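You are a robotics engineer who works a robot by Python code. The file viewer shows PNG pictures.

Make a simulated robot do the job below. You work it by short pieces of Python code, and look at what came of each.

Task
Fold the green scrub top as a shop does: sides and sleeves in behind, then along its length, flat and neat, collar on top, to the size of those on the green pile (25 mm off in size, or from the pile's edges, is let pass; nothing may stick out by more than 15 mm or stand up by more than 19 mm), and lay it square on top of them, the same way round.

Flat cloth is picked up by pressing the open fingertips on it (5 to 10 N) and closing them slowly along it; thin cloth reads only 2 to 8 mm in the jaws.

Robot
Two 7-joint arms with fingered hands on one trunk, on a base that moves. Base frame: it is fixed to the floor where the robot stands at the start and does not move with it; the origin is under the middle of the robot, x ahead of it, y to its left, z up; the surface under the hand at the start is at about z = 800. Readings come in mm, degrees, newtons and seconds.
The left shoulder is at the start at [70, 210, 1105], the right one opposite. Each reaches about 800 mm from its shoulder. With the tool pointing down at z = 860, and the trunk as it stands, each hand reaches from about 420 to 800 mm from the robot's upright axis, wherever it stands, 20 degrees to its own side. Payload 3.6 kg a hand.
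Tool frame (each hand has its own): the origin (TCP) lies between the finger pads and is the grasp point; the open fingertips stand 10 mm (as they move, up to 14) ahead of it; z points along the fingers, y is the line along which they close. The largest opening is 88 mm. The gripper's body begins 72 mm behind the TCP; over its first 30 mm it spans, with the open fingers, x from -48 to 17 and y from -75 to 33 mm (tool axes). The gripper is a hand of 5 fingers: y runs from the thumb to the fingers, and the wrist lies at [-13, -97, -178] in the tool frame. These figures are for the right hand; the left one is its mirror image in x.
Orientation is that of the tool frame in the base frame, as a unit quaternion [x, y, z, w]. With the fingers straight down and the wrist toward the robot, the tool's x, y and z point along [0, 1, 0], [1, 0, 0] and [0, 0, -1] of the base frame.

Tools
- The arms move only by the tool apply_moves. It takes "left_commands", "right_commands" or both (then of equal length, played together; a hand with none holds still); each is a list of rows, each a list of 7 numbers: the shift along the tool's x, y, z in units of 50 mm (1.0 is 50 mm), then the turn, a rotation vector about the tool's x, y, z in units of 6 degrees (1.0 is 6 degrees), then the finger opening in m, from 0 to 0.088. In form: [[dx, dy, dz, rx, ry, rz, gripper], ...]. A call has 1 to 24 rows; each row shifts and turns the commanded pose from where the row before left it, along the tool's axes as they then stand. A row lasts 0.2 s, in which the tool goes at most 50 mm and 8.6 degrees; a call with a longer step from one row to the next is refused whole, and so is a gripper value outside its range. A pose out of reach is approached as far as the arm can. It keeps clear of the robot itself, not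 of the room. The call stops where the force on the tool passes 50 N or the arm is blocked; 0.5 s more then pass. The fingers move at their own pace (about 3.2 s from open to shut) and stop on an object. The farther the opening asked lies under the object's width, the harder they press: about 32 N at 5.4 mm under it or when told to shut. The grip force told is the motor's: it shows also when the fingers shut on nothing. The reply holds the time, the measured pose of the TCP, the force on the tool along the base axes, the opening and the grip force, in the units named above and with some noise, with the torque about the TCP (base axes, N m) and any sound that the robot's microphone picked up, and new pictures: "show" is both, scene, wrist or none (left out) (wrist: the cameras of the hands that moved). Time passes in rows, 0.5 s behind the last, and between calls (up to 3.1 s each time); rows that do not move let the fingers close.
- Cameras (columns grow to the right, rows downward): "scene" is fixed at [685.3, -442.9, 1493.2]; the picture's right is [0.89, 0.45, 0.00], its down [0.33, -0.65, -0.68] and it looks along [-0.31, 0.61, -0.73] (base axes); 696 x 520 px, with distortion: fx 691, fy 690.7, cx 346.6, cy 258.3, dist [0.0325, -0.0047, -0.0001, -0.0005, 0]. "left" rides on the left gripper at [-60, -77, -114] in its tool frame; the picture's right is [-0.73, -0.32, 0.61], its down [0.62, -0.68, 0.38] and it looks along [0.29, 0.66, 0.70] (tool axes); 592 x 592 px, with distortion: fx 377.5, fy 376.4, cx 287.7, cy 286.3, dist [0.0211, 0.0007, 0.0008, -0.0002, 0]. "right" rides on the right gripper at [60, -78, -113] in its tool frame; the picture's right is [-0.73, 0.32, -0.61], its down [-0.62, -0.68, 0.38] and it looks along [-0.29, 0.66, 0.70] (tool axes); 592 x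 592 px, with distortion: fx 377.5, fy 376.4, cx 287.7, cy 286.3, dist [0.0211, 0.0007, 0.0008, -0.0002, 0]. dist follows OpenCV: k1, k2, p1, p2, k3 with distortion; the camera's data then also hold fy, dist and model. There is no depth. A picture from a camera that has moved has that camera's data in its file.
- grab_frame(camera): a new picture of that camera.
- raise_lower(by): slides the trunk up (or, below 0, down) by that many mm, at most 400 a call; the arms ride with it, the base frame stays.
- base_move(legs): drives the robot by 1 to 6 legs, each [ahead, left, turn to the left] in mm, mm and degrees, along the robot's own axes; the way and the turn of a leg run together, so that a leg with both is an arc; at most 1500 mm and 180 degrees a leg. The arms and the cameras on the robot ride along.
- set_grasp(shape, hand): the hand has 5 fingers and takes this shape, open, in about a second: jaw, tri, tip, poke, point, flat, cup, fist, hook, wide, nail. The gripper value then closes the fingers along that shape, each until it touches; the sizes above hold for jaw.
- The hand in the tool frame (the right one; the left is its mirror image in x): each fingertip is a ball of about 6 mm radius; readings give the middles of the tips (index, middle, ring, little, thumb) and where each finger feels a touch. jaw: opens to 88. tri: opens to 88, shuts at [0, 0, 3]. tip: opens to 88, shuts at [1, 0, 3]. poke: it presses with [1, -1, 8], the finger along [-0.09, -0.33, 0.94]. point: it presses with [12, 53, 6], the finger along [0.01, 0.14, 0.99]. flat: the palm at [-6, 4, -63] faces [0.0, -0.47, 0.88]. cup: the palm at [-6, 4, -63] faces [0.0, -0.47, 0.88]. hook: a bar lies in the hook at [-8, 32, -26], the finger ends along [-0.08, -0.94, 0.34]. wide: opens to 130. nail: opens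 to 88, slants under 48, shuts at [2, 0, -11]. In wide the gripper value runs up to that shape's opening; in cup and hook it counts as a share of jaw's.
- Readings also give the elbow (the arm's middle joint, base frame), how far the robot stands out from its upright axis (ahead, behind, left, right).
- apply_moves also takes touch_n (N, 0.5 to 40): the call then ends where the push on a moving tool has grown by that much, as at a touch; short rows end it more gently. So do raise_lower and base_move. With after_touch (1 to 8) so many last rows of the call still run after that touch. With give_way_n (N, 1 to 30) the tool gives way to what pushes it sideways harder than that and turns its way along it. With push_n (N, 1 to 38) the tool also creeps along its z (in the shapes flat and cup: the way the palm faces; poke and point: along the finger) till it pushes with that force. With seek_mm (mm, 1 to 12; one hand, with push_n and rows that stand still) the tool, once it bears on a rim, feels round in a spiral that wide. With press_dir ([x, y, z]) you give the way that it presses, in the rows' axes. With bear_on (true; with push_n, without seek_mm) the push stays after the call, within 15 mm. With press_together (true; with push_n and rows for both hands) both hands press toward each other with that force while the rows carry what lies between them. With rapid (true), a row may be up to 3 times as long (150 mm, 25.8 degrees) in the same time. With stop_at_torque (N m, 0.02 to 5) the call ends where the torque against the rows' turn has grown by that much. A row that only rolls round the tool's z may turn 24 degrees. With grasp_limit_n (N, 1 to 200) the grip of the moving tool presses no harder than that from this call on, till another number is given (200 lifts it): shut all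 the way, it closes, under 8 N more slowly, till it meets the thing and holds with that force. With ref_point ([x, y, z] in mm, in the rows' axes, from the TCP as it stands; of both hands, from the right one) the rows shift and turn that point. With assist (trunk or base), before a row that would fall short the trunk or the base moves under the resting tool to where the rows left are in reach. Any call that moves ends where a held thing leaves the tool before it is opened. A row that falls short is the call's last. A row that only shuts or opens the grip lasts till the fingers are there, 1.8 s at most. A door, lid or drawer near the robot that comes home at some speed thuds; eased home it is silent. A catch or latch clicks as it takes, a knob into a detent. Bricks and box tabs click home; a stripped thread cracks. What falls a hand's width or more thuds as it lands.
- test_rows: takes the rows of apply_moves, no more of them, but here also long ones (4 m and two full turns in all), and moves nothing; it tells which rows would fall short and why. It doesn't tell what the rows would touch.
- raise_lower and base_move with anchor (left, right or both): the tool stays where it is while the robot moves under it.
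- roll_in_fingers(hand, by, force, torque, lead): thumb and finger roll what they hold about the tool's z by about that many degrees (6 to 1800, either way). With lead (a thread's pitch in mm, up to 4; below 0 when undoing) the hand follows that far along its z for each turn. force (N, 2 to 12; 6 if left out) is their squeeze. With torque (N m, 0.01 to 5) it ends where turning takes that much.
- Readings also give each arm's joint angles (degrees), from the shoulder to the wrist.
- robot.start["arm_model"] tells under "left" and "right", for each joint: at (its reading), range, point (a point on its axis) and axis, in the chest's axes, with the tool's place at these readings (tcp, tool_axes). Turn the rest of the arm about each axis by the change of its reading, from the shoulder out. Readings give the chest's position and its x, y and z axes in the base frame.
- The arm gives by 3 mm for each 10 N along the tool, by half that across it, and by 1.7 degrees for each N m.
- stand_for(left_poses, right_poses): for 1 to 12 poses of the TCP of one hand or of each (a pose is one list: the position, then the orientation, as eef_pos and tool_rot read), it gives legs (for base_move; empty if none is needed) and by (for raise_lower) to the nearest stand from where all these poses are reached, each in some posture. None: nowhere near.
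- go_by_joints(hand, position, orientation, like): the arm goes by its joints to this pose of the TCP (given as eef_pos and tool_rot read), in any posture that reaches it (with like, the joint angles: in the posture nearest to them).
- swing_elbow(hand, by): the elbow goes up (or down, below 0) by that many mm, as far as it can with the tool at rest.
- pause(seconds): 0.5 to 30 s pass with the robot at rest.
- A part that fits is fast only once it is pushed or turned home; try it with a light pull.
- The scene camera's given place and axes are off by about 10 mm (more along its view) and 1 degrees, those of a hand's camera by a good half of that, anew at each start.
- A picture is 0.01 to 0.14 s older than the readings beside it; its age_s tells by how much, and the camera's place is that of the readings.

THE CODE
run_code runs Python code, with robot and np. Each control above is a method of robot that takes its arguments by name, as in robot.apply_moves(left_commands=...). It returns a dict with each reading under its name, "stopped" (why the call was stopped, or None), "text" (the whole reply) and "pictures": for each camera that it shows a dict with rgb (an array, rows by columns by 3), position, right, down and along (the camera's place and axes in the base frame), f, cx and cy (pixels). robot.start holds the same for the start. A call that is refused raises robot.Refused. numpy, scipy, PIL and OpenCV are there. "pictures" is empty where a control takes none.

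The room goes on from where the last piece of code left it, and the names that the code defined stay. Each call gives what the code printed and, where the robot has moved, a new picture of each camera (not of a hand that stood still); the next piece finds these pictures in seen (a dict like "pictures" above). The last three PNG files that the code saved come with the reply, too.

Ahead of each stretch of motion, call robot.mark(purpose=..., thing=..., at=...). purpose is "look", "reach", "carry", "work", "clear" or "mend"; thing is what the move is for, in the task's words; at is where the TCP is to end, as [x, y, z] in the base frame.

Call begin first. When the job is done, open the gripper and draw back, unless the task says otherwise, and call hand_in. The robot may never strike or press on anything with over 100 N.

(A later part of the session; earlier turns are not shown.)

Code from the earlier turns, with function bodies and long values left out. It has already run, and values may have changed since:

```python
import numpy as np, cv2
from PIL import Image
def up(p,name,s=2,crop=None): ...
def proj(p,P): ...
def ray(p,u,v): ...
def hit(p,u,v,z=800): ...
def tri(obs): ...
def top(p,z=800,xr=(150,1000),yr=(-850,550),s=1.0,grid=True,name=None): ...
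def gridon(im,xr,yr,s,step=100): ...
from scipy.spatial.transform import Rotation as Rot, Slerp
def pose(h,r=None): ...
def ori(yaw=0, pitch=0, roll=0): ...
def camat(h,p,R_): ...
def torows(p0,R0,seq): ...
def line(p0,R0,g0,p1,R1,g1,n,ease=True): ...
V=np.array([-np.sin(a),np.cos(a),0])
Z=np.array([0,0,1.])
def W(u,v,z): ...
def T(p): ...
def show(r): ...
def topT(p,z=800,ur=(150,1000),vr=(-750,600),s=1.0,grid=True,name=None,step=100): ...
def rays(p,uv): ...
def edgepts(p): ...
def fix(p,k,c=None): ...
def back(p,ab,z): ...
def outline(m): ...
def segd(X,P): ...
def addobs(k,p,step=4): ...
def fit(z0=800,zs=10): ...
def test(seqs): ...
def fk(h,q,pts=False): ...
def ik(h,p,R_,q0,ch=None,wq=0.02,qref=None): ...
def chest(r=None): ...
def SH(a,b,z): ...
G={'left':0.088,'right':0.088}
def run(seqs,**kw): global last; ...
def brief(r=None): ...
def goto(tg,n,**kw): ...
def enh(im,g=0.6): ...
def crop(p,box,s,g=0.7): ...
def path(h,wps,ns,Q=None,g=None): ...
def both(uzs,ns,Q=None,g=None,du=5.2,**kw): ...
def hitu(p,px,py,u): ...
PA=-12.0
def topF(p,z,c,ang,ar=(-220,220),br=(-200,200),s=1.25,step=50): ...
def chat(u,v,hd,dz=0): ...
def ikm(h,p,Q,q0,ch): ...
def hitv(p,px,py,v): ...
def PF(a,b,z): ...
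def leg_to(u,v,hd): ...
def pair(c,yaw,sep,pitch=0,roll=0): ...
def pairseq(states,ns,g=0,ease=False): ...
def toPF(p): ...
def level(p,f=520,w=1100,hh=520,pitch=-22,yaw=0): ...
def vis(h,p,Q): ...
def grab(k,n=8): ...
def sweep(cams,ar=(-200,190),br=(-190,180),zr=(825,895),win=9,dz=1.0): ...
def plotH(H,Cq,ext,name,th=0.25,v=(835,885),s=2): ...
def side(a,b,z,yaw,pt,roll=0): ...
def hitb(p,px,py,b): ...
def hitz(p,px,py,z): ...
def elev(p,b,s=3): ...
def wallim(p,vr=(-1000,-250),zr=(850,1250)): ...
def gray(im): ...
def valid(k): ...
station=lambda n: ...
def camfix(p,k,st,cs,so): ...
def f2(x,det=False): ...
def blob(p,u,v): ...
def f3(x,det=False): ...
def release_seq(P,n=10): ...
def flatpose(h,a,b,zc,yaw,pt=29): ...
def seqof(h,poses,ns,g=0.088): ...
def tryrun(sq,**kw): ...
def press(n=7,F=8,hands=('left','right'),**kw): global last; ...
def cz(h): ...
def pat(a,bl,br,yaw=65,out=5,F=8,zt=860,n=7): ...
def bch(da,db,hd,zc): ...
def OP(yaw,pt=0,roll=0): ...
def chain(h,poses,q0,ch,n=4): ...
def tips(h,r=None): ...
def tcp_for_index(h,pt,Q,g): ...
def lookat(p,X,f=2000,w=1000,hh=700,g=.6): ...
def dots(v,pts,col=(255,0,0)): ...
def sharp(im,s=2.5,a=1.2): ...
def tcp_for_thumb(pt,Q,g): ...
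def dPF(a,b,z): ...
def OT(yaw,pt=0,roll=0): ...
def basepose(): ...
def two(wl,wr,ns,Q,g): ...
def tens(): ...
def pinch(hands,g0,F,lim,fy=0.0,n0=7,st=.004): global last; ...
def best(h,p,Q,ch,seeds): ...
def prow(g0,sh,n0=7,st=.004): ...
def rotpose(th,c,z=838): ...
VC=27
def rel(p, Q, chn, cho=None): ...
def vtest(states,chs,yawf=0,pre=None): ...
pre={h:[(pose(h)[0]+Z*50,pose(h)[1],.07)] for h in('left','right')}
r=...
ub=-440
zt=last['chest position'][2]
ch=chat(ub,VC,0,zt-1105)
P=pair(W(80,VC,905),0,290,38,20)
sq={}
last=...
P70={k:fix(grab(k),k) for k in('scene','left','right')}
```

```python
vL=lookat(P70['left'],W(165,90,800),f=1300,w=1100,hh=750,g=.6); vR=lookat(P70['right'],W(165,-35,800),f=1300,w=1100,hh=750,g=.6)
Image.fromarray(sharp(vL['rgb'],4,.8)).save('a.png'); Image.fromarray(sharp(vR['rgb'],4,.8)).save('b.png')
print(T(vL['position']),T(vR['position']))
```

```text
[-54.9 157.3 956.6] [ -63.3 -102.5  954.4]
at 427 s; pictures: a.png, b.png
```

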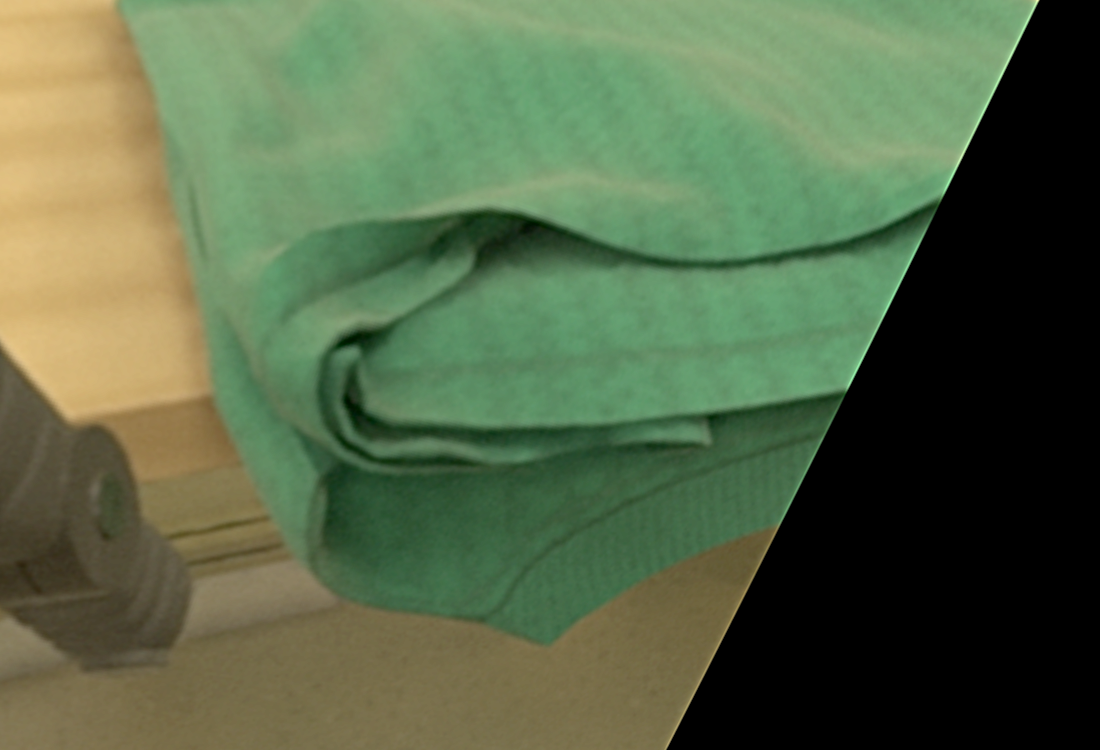

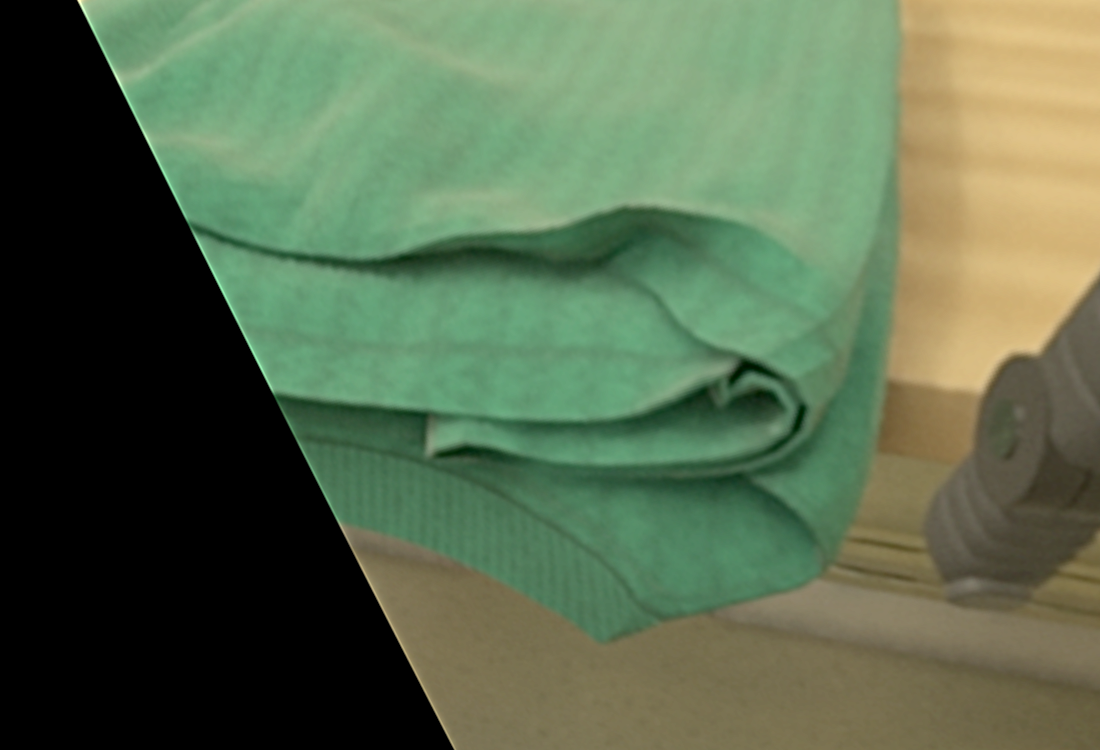

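```python
for nm,v,pts in(('L',vL,dict(tip=(548,645),sh=(325,588),shmid=(420,612),hem=(345,440),hemtop=(300,240),flap=(708,440),edge=(150,403),edgebot=(150,478))),('R',vR,dict(tip=(605,642),sh=(825,572),shmid=(740,600),hem=(800,420),hemtop=(740,215),flap=(430,455),edge=(930,388),edgebot=(910,460)))):
    for k,(x,y) in pts.items(): print(nm,k,[hitu(v,x,y,u).round().tolist() for u in(130,145,160,175,187)])
X,e=tri([(vL,345,440),(P70['scene'],196,224)]); print(T(X),e)
X,e=tri([(vR,800,420),(P70['scene'],51,315)]); print(T(X),e)
Image.fromarray(sharp(crop(P70['scene'],(20,190,380,490),4,.6))).save('a.png')
```

```text
L tip [[130.0, 101.0, 757.0], [145.0, 97.0, 740.0], [160.0, 92.0, 724.0], [175.0, 87.0, 708.0], [187.0, 84.0, 695.0]]
L sh [[130.0, 145.0, 785.0], [145.0, 144.0, 771.0], [160.0, 143.0, 757.0], [175.0, 142.0, 743.0], [187.0, 141.0, 732.0]]
L shmid [[130.0, 128.0, 774.0], [145.0, 125.0, 759.0], [160.0, 123.0, 744.0], [175.0, 120.0, 729.0], [187.0, 118.0, 717.0]]
L hem [[130.0, 138.0, 819.0], [145.0, 137.0, 807.0], [160.0, 135.0, 796.0], [175.0, 134.0, 785.0], [187.0, 133.0, 776.0]]
L hemtop [[130.0, 142.0, 859.0], [145.0, 141.0, 851.0], [160.0, 139.0, 843.0], [175.0, 138.0, 835.0], [187.0, 137.0, 829.0]]
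L flap [[130.0, 68.0, 803.0], [145.0, 61.0, 791.0], [160.0, 54.0, 778.0], [175.0, 47.0, 766.0], [187.0, 41.0, 756.0]]
L edge [[130.0, 169.0, 833.0], [145.0, 170.0, 823.0], [160.0, 171.0, 813.0], [175.0, 172.0, 803.0], [187.0, 173.0, 795.0]]
L edgebot [[130.0, 172.0, 818.0], [145.0, 173.0, 807.0], [160.0, 174.0, 795.0], [175.0, 175.0, 784.0], [187.0, 176.0, 775.0]]
R tip [[130.0, -57.0, 759.0], [145.0, -54.0, 744.0], [160.0, -50.0, 729.0], [175.0, -47.0, 714.0], [187.0, -44.0, 702.0]]
R sh [[130.0, -100.0, 789.0], [145.0, -99.0, 776.0], [160.0, -99.0, 764.0], [175.0, -99.0, 751.0], [187.0, -99.0, 741.0]]
R shmid [[130.0, -84.0, 778.0], [145.0, -83.0, 764.0], [160.0, -82.0, 751.0], [175.0, -80.0, 737.0], [187.0, -79.0, 726.0]]
R hem [[130.0, -91.0, 823.0], [145.0, -91.0, 812.0], [160.0, -90.0, 802.0], [175.0, -89.0, 792.0], [187.0, -88.0, 784.0]]
R hemtop [[130.0, -78.0, 861.0], [145.0, -76.0, 854.0], [160.0, -74.0, 846.0], [175.0, -72.0, 839.0], [187.0, -70.0, 833.0]]
R flap [[130.0, -20.0, 800.0], [145.0, -14.0, 788.0], [160.0, -8.0, 776.0], [175.0, -1.0, 764.0], [187.0, 4.0, 755.0]]
R edge [[130.0, -112.0, 833.0], [145.0, -113.0, 824.0], [160.0, -114.0, 815.0], [175.0, -114.0, 805.0], [187.0, -115.0, 798.0]]
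R edgebot [[130.0, -111.0, 818.0], [145.0, -112.0, 807.0], [160.0, -112.0, 797.0], [175.0, -113.0, 786.0], [187.0, -114.0, 778.0]]
[139.3 141.  813.4] [3.713238096807283, 3.7132380968072902]
[142.7 -88.8 814.4] [1.8928116543103994, 1.8928116543103435]
at 427 s; pictures: a.png
```

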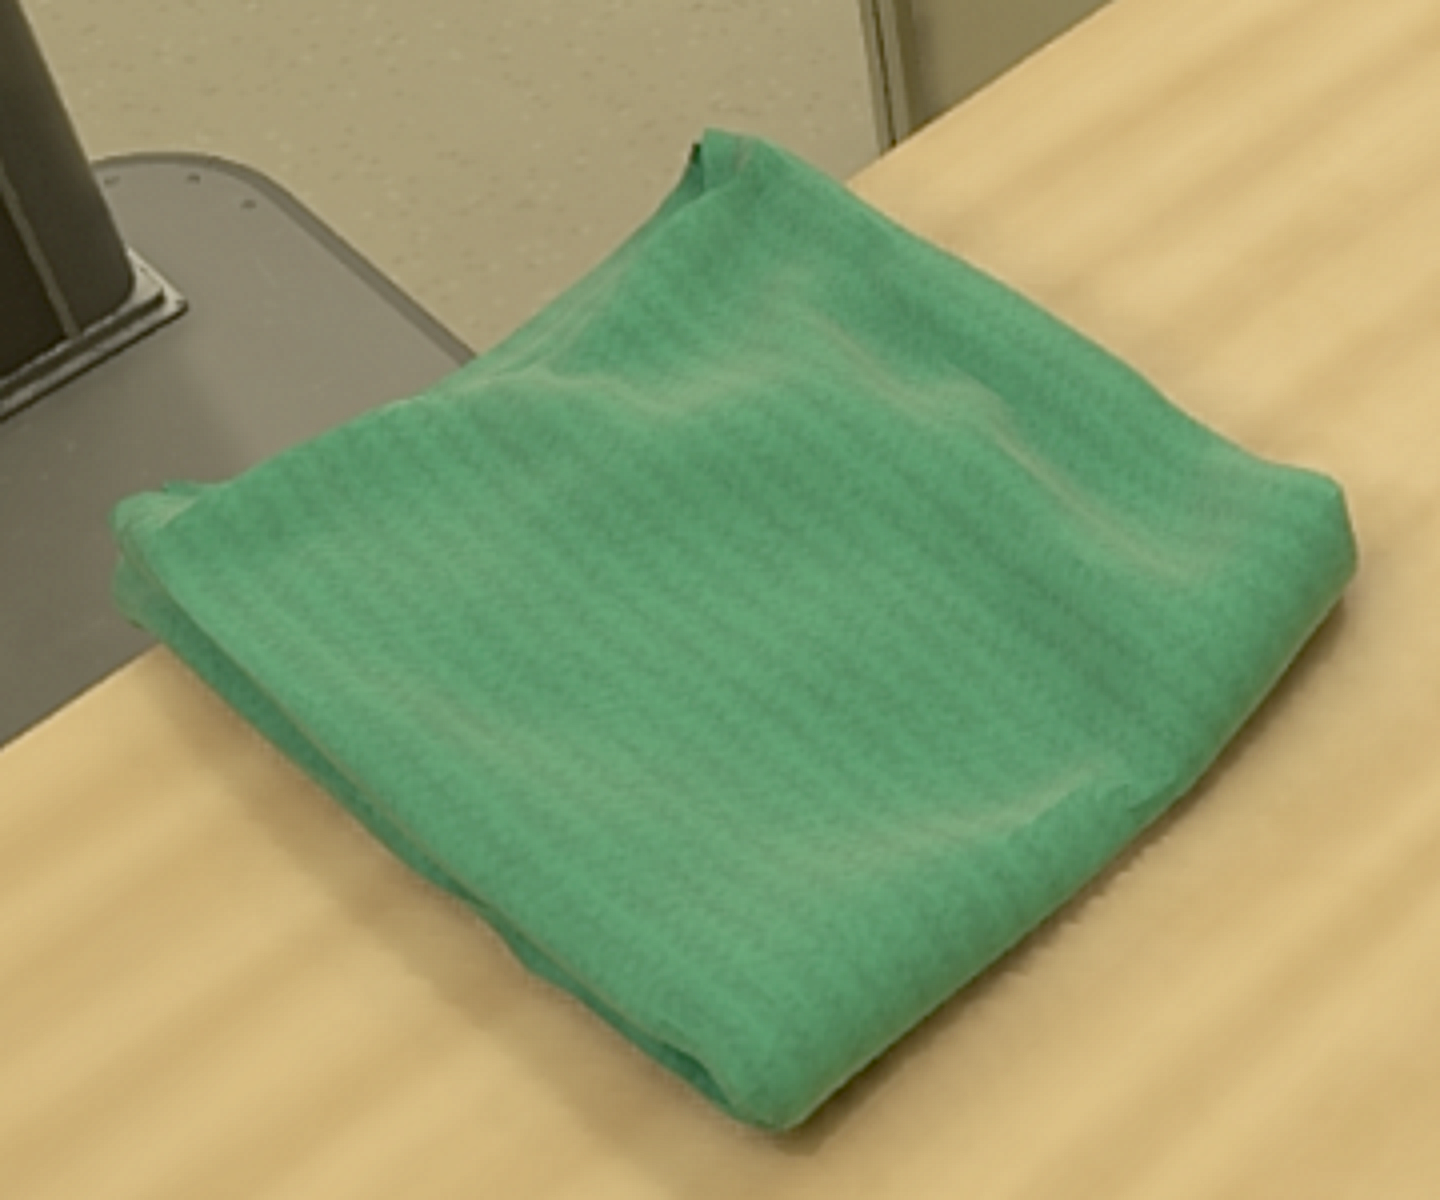

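```python
def tst(states):
    sq={'left':[],'right':[]}
    for s in states:
        P=pair(*s)
        for h in sq: sq[h].append((*P[h],.07))
    return robot.test_rows(**{h+'_commands':torows(*pose(h),sq[h]) for h in sq})['text'].split('\n')[0][:500]
VC=23.5
for pt,ro in((80,30),(85,30),(75,30),(80,20),(80,40)):
    st=[(W(u,VC,z),0,sep,p_,ro) for u,z,sep,p_ in((100,800,300,pt),(188,795,215,pt),(170,805,211,pt),(185,860,211,pt-8),(215,950,211,50),(250,1050,211,30),(270,1130,211,18),(200,1130,211,10))]
    print(pt,ro,tst(st))
    for h in('left','right'):
        for o in chain(h,[pair(*s)[h] for s in st],last[h+'_joint angles'],chest())[::2]: print('   ',h,o)
```

```text
80 30 every row is in reach
    left ([21, 34, -62, 68, 50, 63, -1], np.float64(0.0), 18, 912)
    left ([22, 13, -33, 49, 13, 55, 17], np.float64(0.0), 21, 886)
    left ([25, 22, -25, 94, 24, -17, 25], np.float64(0.0), 43, 907)
    left ([77, 28, -49, 75, 57, -57, 42], np.float64(0.0), 24, 1111)
    right ([38, 37, -95, 68, -105, -77, 171], np.float64(0.1), 1, 951)
    right ([50, 25, -108, 55, -90, -76, 171], np.float64(16.0), 1, 963)
    right ([58, 45, -80, 94, -46, -28, 134], np.float64(0.0), 9, 1036)
    right ([114, 34, -116, 75, 92, -24, 56], np.float64(0.0), 24, 1257)
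85 30 every row is in reach
    left ([18, 29, -53, 61, 38, 66, 4], np.float64(0.0), 15, 897)
    left ([24, 7, -23, 39, 1, 65, 21], np.float64(0.1), 9, 889)
    left ([27, 25, -29, 94, 15, -15, 37], np.float64(0.0), 39, 916)
    left ([77, 28, -49, 75, 58, -57, 42], np.float64(0.0), 24, 1111)
    right ([37, 35, -93, 63, -108, -80, 171], np.float64(3.1), 1, 943)
    right ([49, 22, -108, 50, -92, -80, 171], np.float64(20.5), 1, 957)
    right ([61, 45, -83, 94, -47, -30, 137], np.float64(0.0), 6, 1044)
    right ([114, 34, -116, 75, 92, -24, 56], np.float64(0.0), 24, 1257)
75 30 every row is in reach
    left ([26, 38, -72, 73, 62, 61, -6], np.float64(0.0), 20, 929)
    left ([29, 24, -61, 57, 49, 53, 3], np.float64(0.0), 25, 911)
    left ([21, 9, -10, 94, 43, -25, -9], np.float64(0.0), 32, 884)
    left ([77, 28, -49, 75, 57, -57, 42], np.float64(0.0), 23, 1111)
    right ([33, 40, -85, 74, -108, -67, 171], np.float64(0.0), 1, 948)
    right ([49, 28, -105, 60, -90, -71, 171], np.float64(11.9), 1, 967)
    right ([56, 44, -77, 94, -46, -27, 132], np.float64(0.0), 12, 1030)
    right ([114, 34, -116, 75, 92, -24, 56], np.float64(0.0), 24, 1257)
80 20 left hand would fall short: row 6, 7, 8 (row 6: joint 5 at its end (1 is at the shoulder); short by 68.0 mm and 13.0 degrees; another posture of the arm reaches the last pose; with assist the robot looks for a place from which the rows are in reach)
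    left ([17, 32, -58, 72, 57, 61, -15], np.float64(0.0), 20, 901)
    left ([22, 15, -43, 55, 37, 53, -4], np.float64(0.0), 25, 885)
    left ([19, 1, -7, 97, 21, -29, -3], np.float64(0.0), 24, 877)
    left ([87, 30, -66, 75, 57, -57, 49], np.float64(0.0), 21, 1155)
    right ([22, 35, -68, 73, -115, -66, 162], np.float64(0.0), 10, 915)
    right ([33, 23, -73, 56, -112, -64, 166], np.float64(0.0), 2, 917)
    right ([58, 43, -79, 98, -33, -39, 114], np.float64(0.0), 30, 1033)
    right ([102, 33, -92, 76, 69, -45, 57], np.float64(0.0), 36, 1213)
80 40 every row is in reach
    left ([24, 33, -63, 61, 40, 66, 14], np.float64(0.0), 15, 916)
    left ([27, 12, -31, 38, 1, 64, 32], np.float64(0.1), 9, 899)
    left ([34, 34, -41, 88, 15, -2, 56], np.float64(0.0), 46, 950)
    left ([81, 34, -62, 73, 75, -43, 43], np.float64(0.0), 38, 1131)
    right ([49, 38, -112, 71, -98, -80, 171], np.float64(22.1), 1, 981)
    right ([53, 28, -112, 61, -90, -75, 171], np.float64(39.1), 1, 979)
    right ([40, 39, -51, 88, -72, -6, 149], np.float64(16.6), 1, 974)
    right ([125, 26, -143, 74, 18, 9, 153], np.float64(0.0), 4, 1301)
at 437 s; pictures: scene
```

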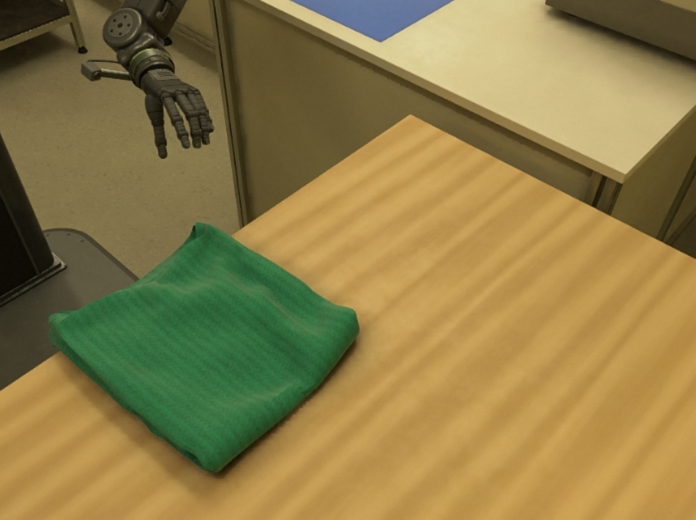

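```python
P=pair(W(112,VC,800),0,300,78,30)
robot.mark(purpose='reach',thing='collar end of the green scrub top',at=P['right'][0].tolist())
try:
    last=robot.set_grasp(shape='wide',hand='both')
except Exception as e:
    print(e)
    for h in('left','right'): last=robot.set_grasp(shape='wide',hand=h)
for h in G: G[h]=.13
sq={h:line(*pose(h),.13,*P[h],.13,12) for h in P}
tryrun(sq); brief()
for h in P: print(h,np.array([T(t) for t in tips(h)]).round())
P71={k:fix(grab(k),k) for k in('scene','left','right')}
Image.fromarray(np.hstack([enh(P71['left']['rgb']),enh(P71['right']['rgb'])])).save('b.png')
```

```text
no such shape or hand
left [111.6 173.4 800.2] F [-4.8, -0.3, -3.7] w 129.6 gf 0.1 q [44.5, 36.5, -104.0, 68.2, 82.3, 78.2, -8.4]
right [ 111.8 -126.2  799.6] F [1.1, -1.1, 0.2] w 129.6 gf 0.0 q [44.4, 37.1, -103.9, 68.5, -97.7, -78.1, 171.3]
t 442.6 chest [-412.6, 146.0, 1158.1] stopped None
   left_fingertips: [[-4.4, 70.8, -12.1], [8.9, 70.4, -11.7], [22.9, 71.5, -14.5], [38.5, 65.1, -31.0], [0.4, -70.5, -12.5]]
   right_fingertips: [[5.6, 70.0, -11.6], [-8.3, 70.7, -10.8], [-22.7, 71.5, -14.1], [-39.3, 65.7, -31.8], [0.2, -71.0, -12.8]]
   left joints allow a turn about the tool's z of: [310.0, -120.0]
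   right joints allow a turn about the tool's z of: [0.0, -190.0]
left [[114. 176. 872.]
 [121. 187. 870.]
 [126. 201. 870.]
 [118. 222. 865.]
 [ 86. 180. 733.]]
right [[ 114. -127.  871.]
 [ 122. -139.  870.]
 [ 126. -153.  870.]
 [ 118. -176.  866.]
 [  86. -133.  733.]]
at 443 s; pictures: scene, right, left, b.png
```

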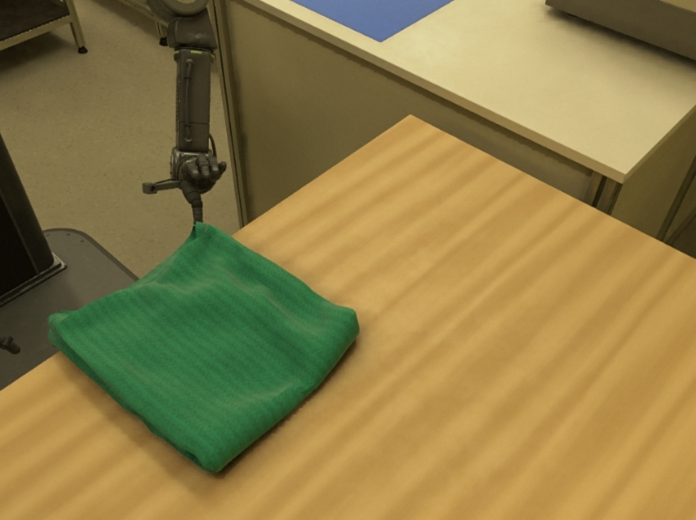

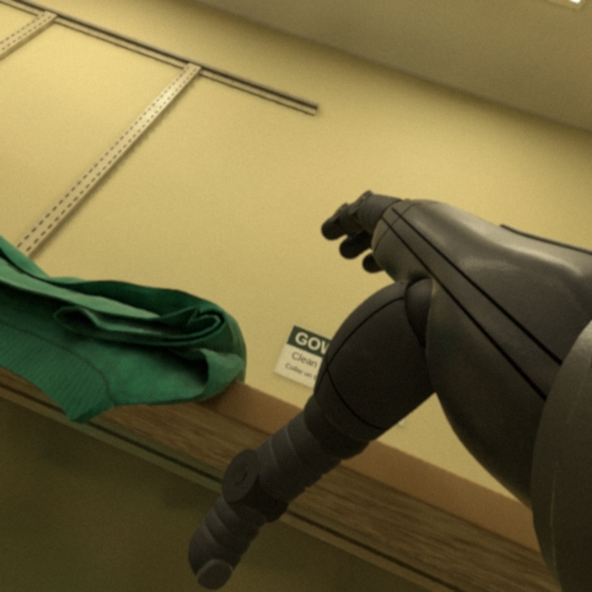

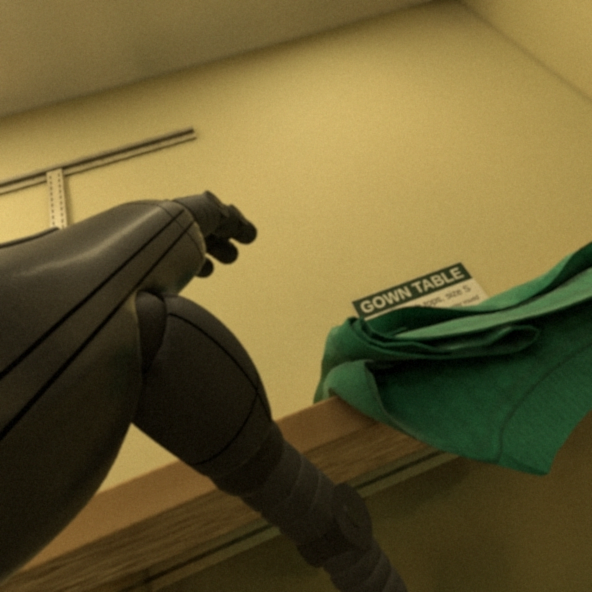

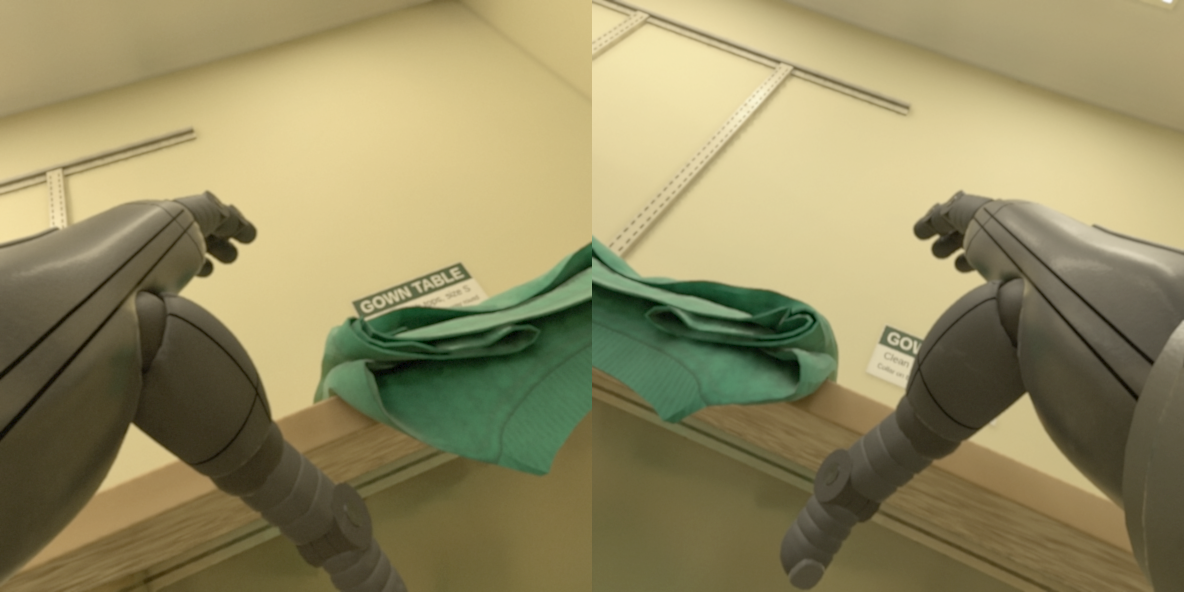

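```python
wL=lookat(P71['left'],W(160,115,790),f=1100,w=1100,hh=750,g=.55); wR=lookat(P71['right'],W(160,-65,790),f=1100,w=1100,hh=750,g=.55)
Image.fromarray(sharp(wL['rgb'],4,.8)).save('a.png'); Image.fromarray(sharp(wR['rgb'],4,.8)).save('b.png')
for nm,obs in dict(tipL=[(vL,548,645),(P71['left'],546,475)],seamL=[(vL,480,618),(P71['left'],500,464)],flapL=[(vL,708,440),(P71['left'],540,329)],tipR=[(vR,605,642),(P71['right'],76,422)],seamR=[(vR,662,622),(P71['right'],106,408)],flapR=[(vR,430,440),(P71['right'],56,314)]).items():
    X,e=tri(obs); print(nm,T(X),np.round(e,1))
# table edge: intersect planes
for h,pa,pb in(('left',(vL,150,403),[(100,490),(320,403)]),('right',(vR,930,388),[(250,385),(520,490)])):
    for x,y in pb: print(h,[hitu(P71[h],x,y,u).round(1).tolist() for u in(175,180,185,190)])
print(T(wL['position']),T(wR['position']))
```

```text
tipL [151.7  95.  733.4] [0.4 0.4]
seamL [155.  109.  742.7] [0.8 0.8]
flapL [150.7  58.1 785.7] [0.3 0.3]
tipR [143.  -55.4 746.7] [1.1 1.1]
seamR [141.7 -66.1 756.3] [1.1 1.1]
flapR [152.1 -11.7 786.9] [0.4 0.4]
left [[175.0, 281.6, 797.2], [180.0, 284.1, 798.3], [185.0, 286.6, 799.4], [190.0, 289.0, 800.4]]
left [[175.0, 166.7, 796.3], [180.0, 166.3, 797.4], [185.0, 165.9, 798.4], [190.0, 165.6, 799.5]]
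right [[175.0, -114.7, 796.6], [180.0, -114.2, 797.8], [185.0, -113.8, 799.0], [190.0, -113.3, 800.3]]
right [[175.0, -263.0, 800.6], [180.0, -266.1, 801.9], [185.0, -269.2, 803.3], [190.0, -272.3, 804.6]]
[-26.4 181.8 753.6] [ -33.1 -133.7  745.3]
at 443 s; pictures: a.png, b.png
```

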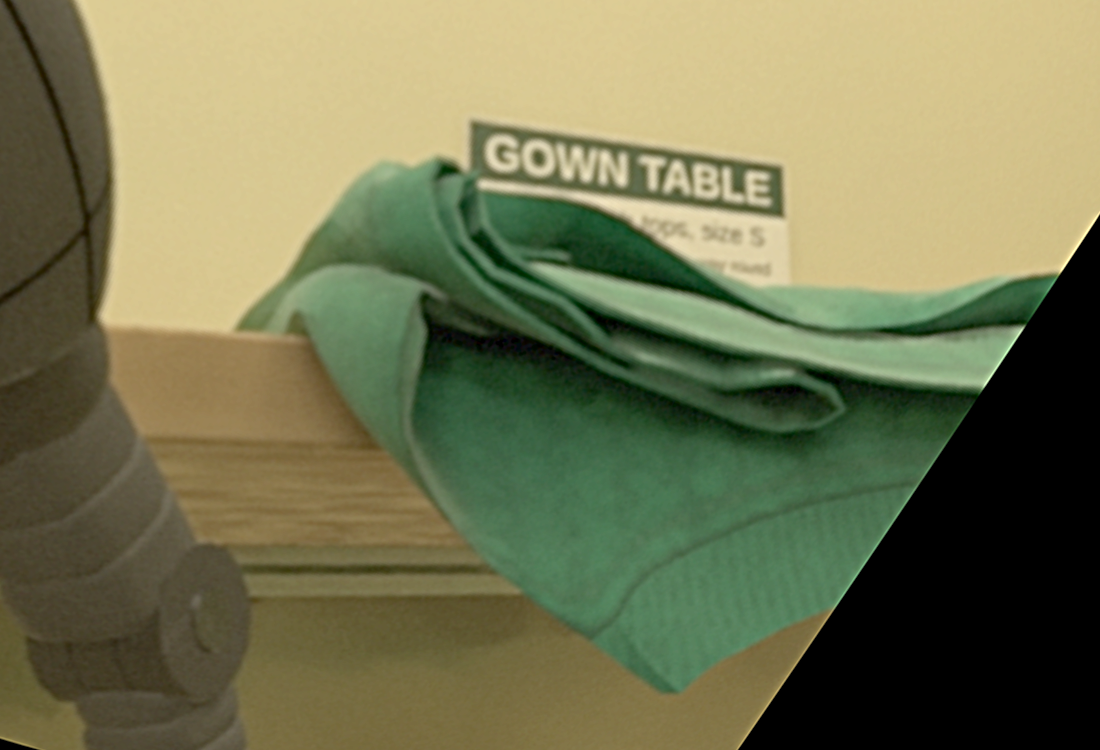

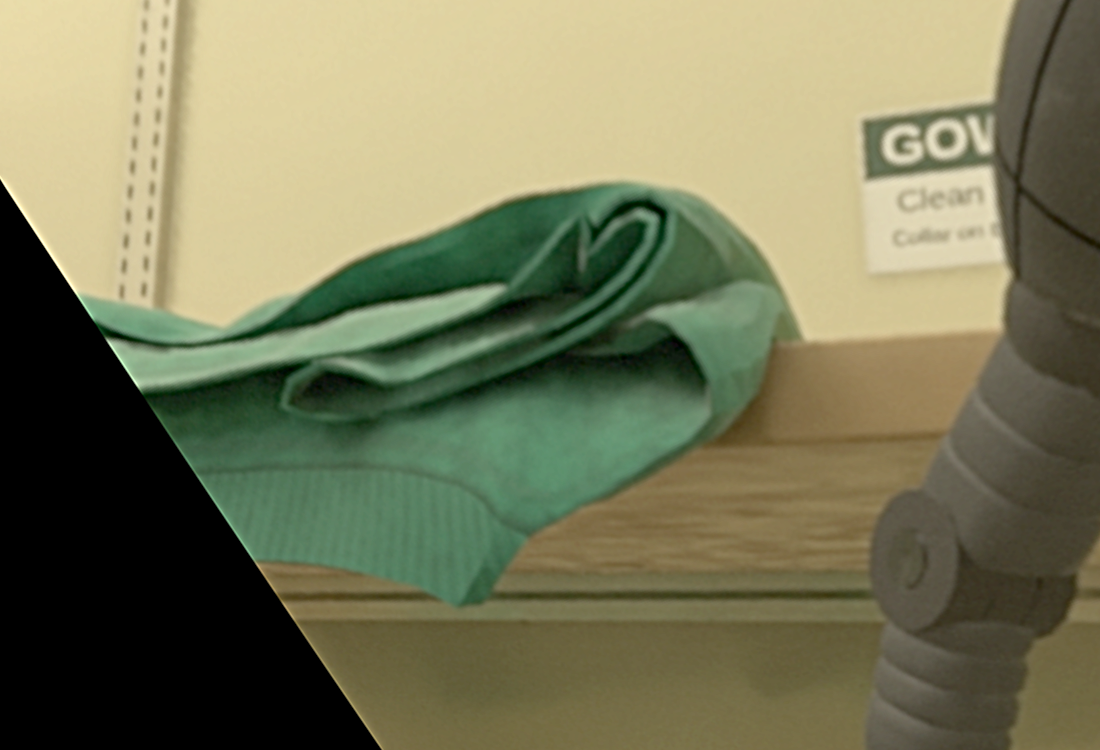

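```python
def thz(g): return np.interp(g,[0,.07,.088,.11,.13],[3,2.5,1,-5,-12.5])
def tcp_th(pt,Q,g): return pt-Q.apply([0,-(g*500+6),thz(g)])
QC={h:P[h][1] for h in P}
TH0={'left':(168,129),'right':(171,-82)}
sq={}
for h in QC:
    u,v=TH0[h]; Q=QC[h]; sg=1 if h=='left' else -1
    s=line(*pose(h),.13,tcp_th(W(u+3,v+2*sg,744),Q,.106),Q,.106,8)
    for t in np.linspace(0,1,11)[1:]:
        g=.106-.05*t; s.append((tcp_th(W(u+3-3*t,v+2*sg*(1-t),744+50*t),Q,g),Q,g))
    sq[h]=s; print(h,T(s[7][0]),T(s[-1][0]))
robot.mark(purpose='reach',thing='collar end of the green scrub top',at=sq['right'][-1][0].tolist())
tryrun(sq); brief()
for h in P: print(h,np.array([T(t) for t in tips(h)]).round())
P72={k:fix(grab(k),k) for k in('scene','left','right')}
Image.fromarray(np.hstack([enh(P72['left']['rgb']),enh(P72['right']['rgb'])])).save('b.png')
Image.fromarray(sharp(crop(P72['scene'],(0,140,380,490),3,.6))).save('a.png')
```

```text
left [186.6 129.  801. ] [172.9 130.3 827.7]
right [189.6 -82.  801. ] [175.9 -83.3 827.7]
right hand would fall short: row 4, 6, 8 (row 4: joint 6, 7 at its end (1 is at the shoulder); short by 15.0 mm and 0.0 degrees; another posture of the arm reaches the last pose; with assist the robot looks for a place from which the rows are in reach)
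left fingertips at the last pose, as now bent (base frame): [[205.0, 78.0, 898.0], [216.0, 87.0, 898.0], [224.0, 99.0, 898.0], [222.0, 122.0, 893.0], [180.0, 91.0, 760.0]]
right fingertips at the last pose, as now bent (base frame): [[146.0, -133.0, 899.0], [150.0, -146.0, 898.0], [151.0, -161.0, 897.0], [136.0, -180.0, 893.0], [119.0, -130.0, 761.0]]
left [111.6 173.4 800.2] F [-4.8, -0.3, -3.7] w 129.6 gf 0.1 q [44.5, 36.5, -104.0, 68.2, 82.3, 78.2, -8.4]
right [ 111.8 -126.2  799.6] F [1.1, -1.1, 0.2] w 129.6 gf 0.0 q [44.4, 37.1, -103.9, 68.5, -97.7, -78.1, 171.3]
t 442.6 chest [-412.6, 146.0, 1158.1] stopped None
   left_fingertips: [[-4.4, 70.8, -12.1], [8.9, 70.4, -11.7], [22.9, 71.5, -14.5], [38.5, 65.1, -31.0], [0.4, -70.5, -12.5]]
   right_fingertips: [[5.6, 70.0, -11.6], [-8.3, 70.7, -10.8], [-22.7, 71.5, -14.1], [-39.3, 65.7, -31.8], [0.2, -71.0, -12.8]]
   left joints allow a turn about the tool's z of: [310.0, -120.0]
   right joints allow a turn about the tool's z of: [0.0, -190.0]
left [[114. 176. 872.]
 [121. 187. 870.]
 [126. 201. 870.]
 [118. 222. 865.]
 [ 86. 180. 733.]]
right [[ 114. -127.  871.]
 [ 122. -139.  870.]
 [ 126. -153.  870.]
 [ 118. -176.  866.]
 [  86. -133.  733.]]
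at 443 s; pictures: scene, b.png, a.png
```

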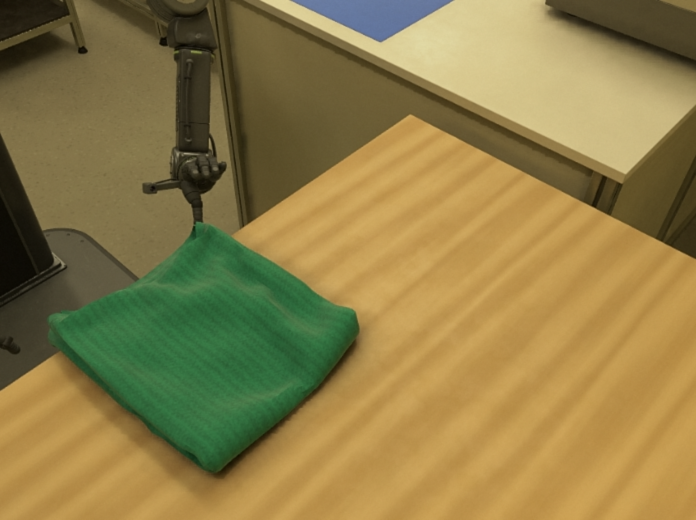

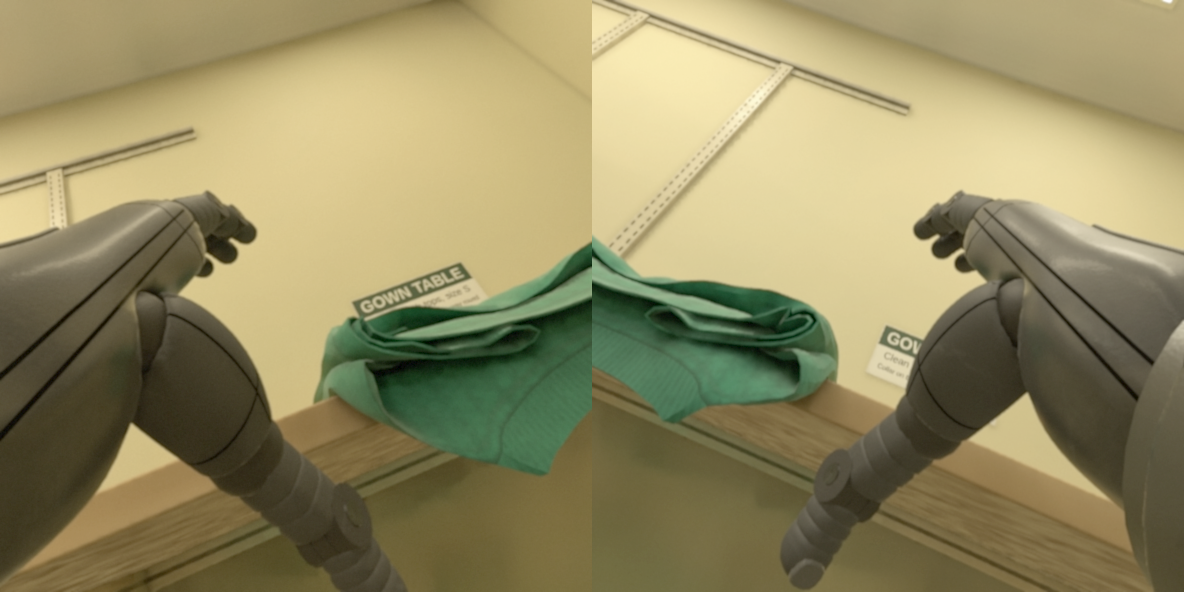

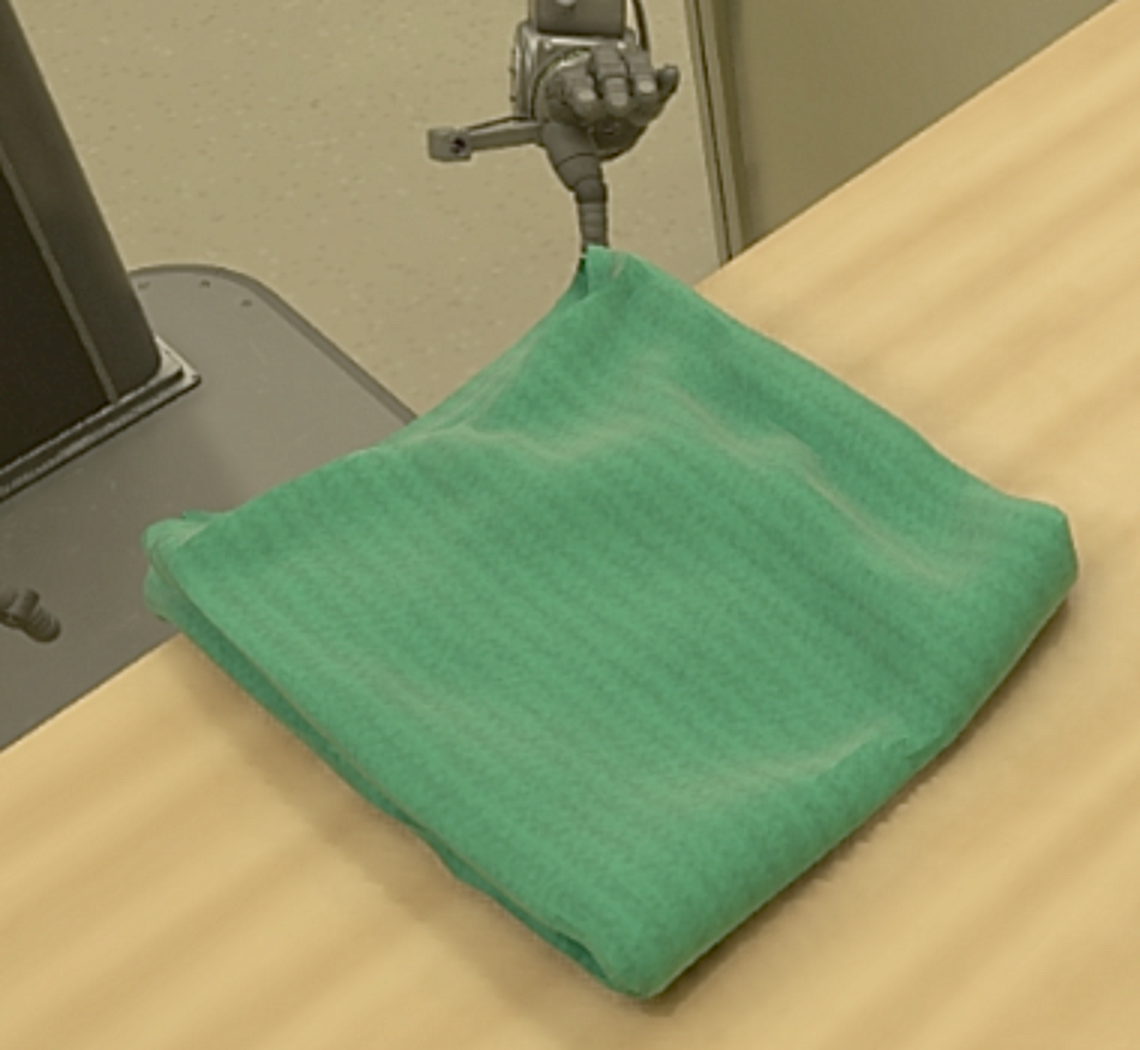

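```python
def appr(pt,ro,n1=8,n2=10):
    PP=pair(W(0,0,0),0,200,pt,ro); sq={}
    for h in PP:
        u,v=TH0[h]; Q=PP[h][1]; sg=1 if h=='left' else -1
        s=line(*pose(h),.13,tcp_th(W(u+3,v+2*sg,744),Q,.106),Q,.106,n1)
        for t in np.linspace(0,1,n2+1)[1:]:
            g=.106-.05*t; s.append((tcp_th(W(u+3-3*t,v+2*sg*(1-t),744+50*t),Q,g),Q,g))
        sq[h]=s
    return sq
for pt,ro in((75,30),(72,30),(70,30),(75,22),(72,24),(78,20)):
    sq=appr(pt,ro)
    for h in sq:
        sq[h]+=[(*pair(W(u,VC,z),0,211,p_,ro)[h],.0) for u,z,p_ in((171,806,pt),(185,860,pt-8),(215,950,50),(250,1050,30),(270,1130,18),(200,1130,10))]
    print(pt,ro,robot.test_rows(**{h+'_commands':torows(*pose(h),sq[h]) for h in sq})['text'].split('\n')[0][:300])
```

```text
75 30 right hand would fall short: row 4, 5, 6, 7, 8, 9, 10, 11, 12, 13, 14, 15, 16, 19, 23 (row 4: joint 6, 7 at its end (1 is at the shoulder); short by 15.0 mm and 1.0 degrees; another posture of the arm reaches the last pose; with assist the robot looks for a place from which the rows are in reach)
72 30 right hand would fall short: row 4, 5, 6, 7, 8, 9, 10, 11, 12, 13, 14, 15, 23 (row 4: joint 6, 7 at its end (1 is at the shoulder); short by 15.0 mm and 1.0 degrees; another posture of the arm reaches the last pose; with assist the robot looks for a place from which the rows are in reach)
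70 30 right hand would fall short: row 4, 5, 6, 7, 8, 9, 10, 11, 12, 13, 14, 23 (row 4: joint 6, 7 at its end (1 is at the shoulder); short by 16.0 mm and 1.0 degrees; another posture of the arm reaches the last pose; with assist the robot looks for a place from which the rows are in reach)
75 22 every row is in reach
72 24 every row is in reach
78 20 every row is in reach
at 443 s; pictures: scene
```

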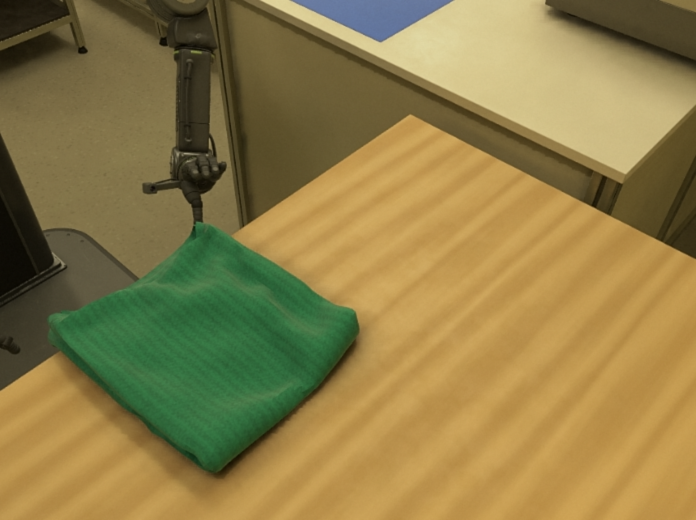

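```python
PT,RO=76,21
sq=appr(PT,RO); QC={h:sq[h][-1][1] for h in sq}
robot.mark(purpose='reach',thing='collar end of the green scrub top',at=sq['right'][-1][0].tolist())
tryrun(sq); brief()
for h in P: print(h,np.array([T(t) for t in tips(h)]).round())
P72={k:fix(grab(k),k) for k in('scene','left','right')}
Image.fromarray(np.hstack([enh(P72['left']['rgb']),enh(P72['right']['rgb'])])).save('b.png')
Image.fromarray(sharp(crop(P72['scene'],(0,140,380,490),3,.6))).save('a.png')
```

```text
left [174.4 130.3 827.2] F [-4.4, 0.0, -4.1] w 55.2 gf 0.0 q [40.0, 29.6, -83.8, 68.0, 83.1, 62.2, -22.0]
right [177.4 -84.5 827.9] F [1.5, -0.4, -0.7] w 58.4 gf 4.8 q [43.0, 30.2, -88.9, 67.7, -92.9, -65.1, 158.4]
t 446.8 chest [-412.4, 146.0, 1157.6] stopped None
   left_fingertips: [[-5.1, 38.9, 4.8], [8.6, 31.8, 3.5], [23.0, 33.5, -0.2], [35.8, 35.9, -9.5], [-0.1, -29.9, 2.2]]
   right_fingertips: [[4.0, 33.0, 3.6], [-9.2, 35.2, 3.6], [-22.5, 32.5, -0.2], [-35.4, 32.5, -10.8], [0.4, -34.5, 2.7]]
   left joints allow a turn about the tool's z of: [260.0, -140.0]
   right joints allow a turn about the tool's z of: [210.0, -260.0]
left [[187. 124. 864.]
 [188. 137. 857.]
 [190. 152. 858.]
 [187. 167. 861.]
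 [169. 130. 798.]]
right [[ 187.  -80.  859.]
 [ 192.  -92.  860.]
 [ 193. -106.  857.]
 [ 188. -121.  859.]
 [ 171.  -83.  794.]]
at 447 s; pictures: scene, right, left, b.png, a.png
```

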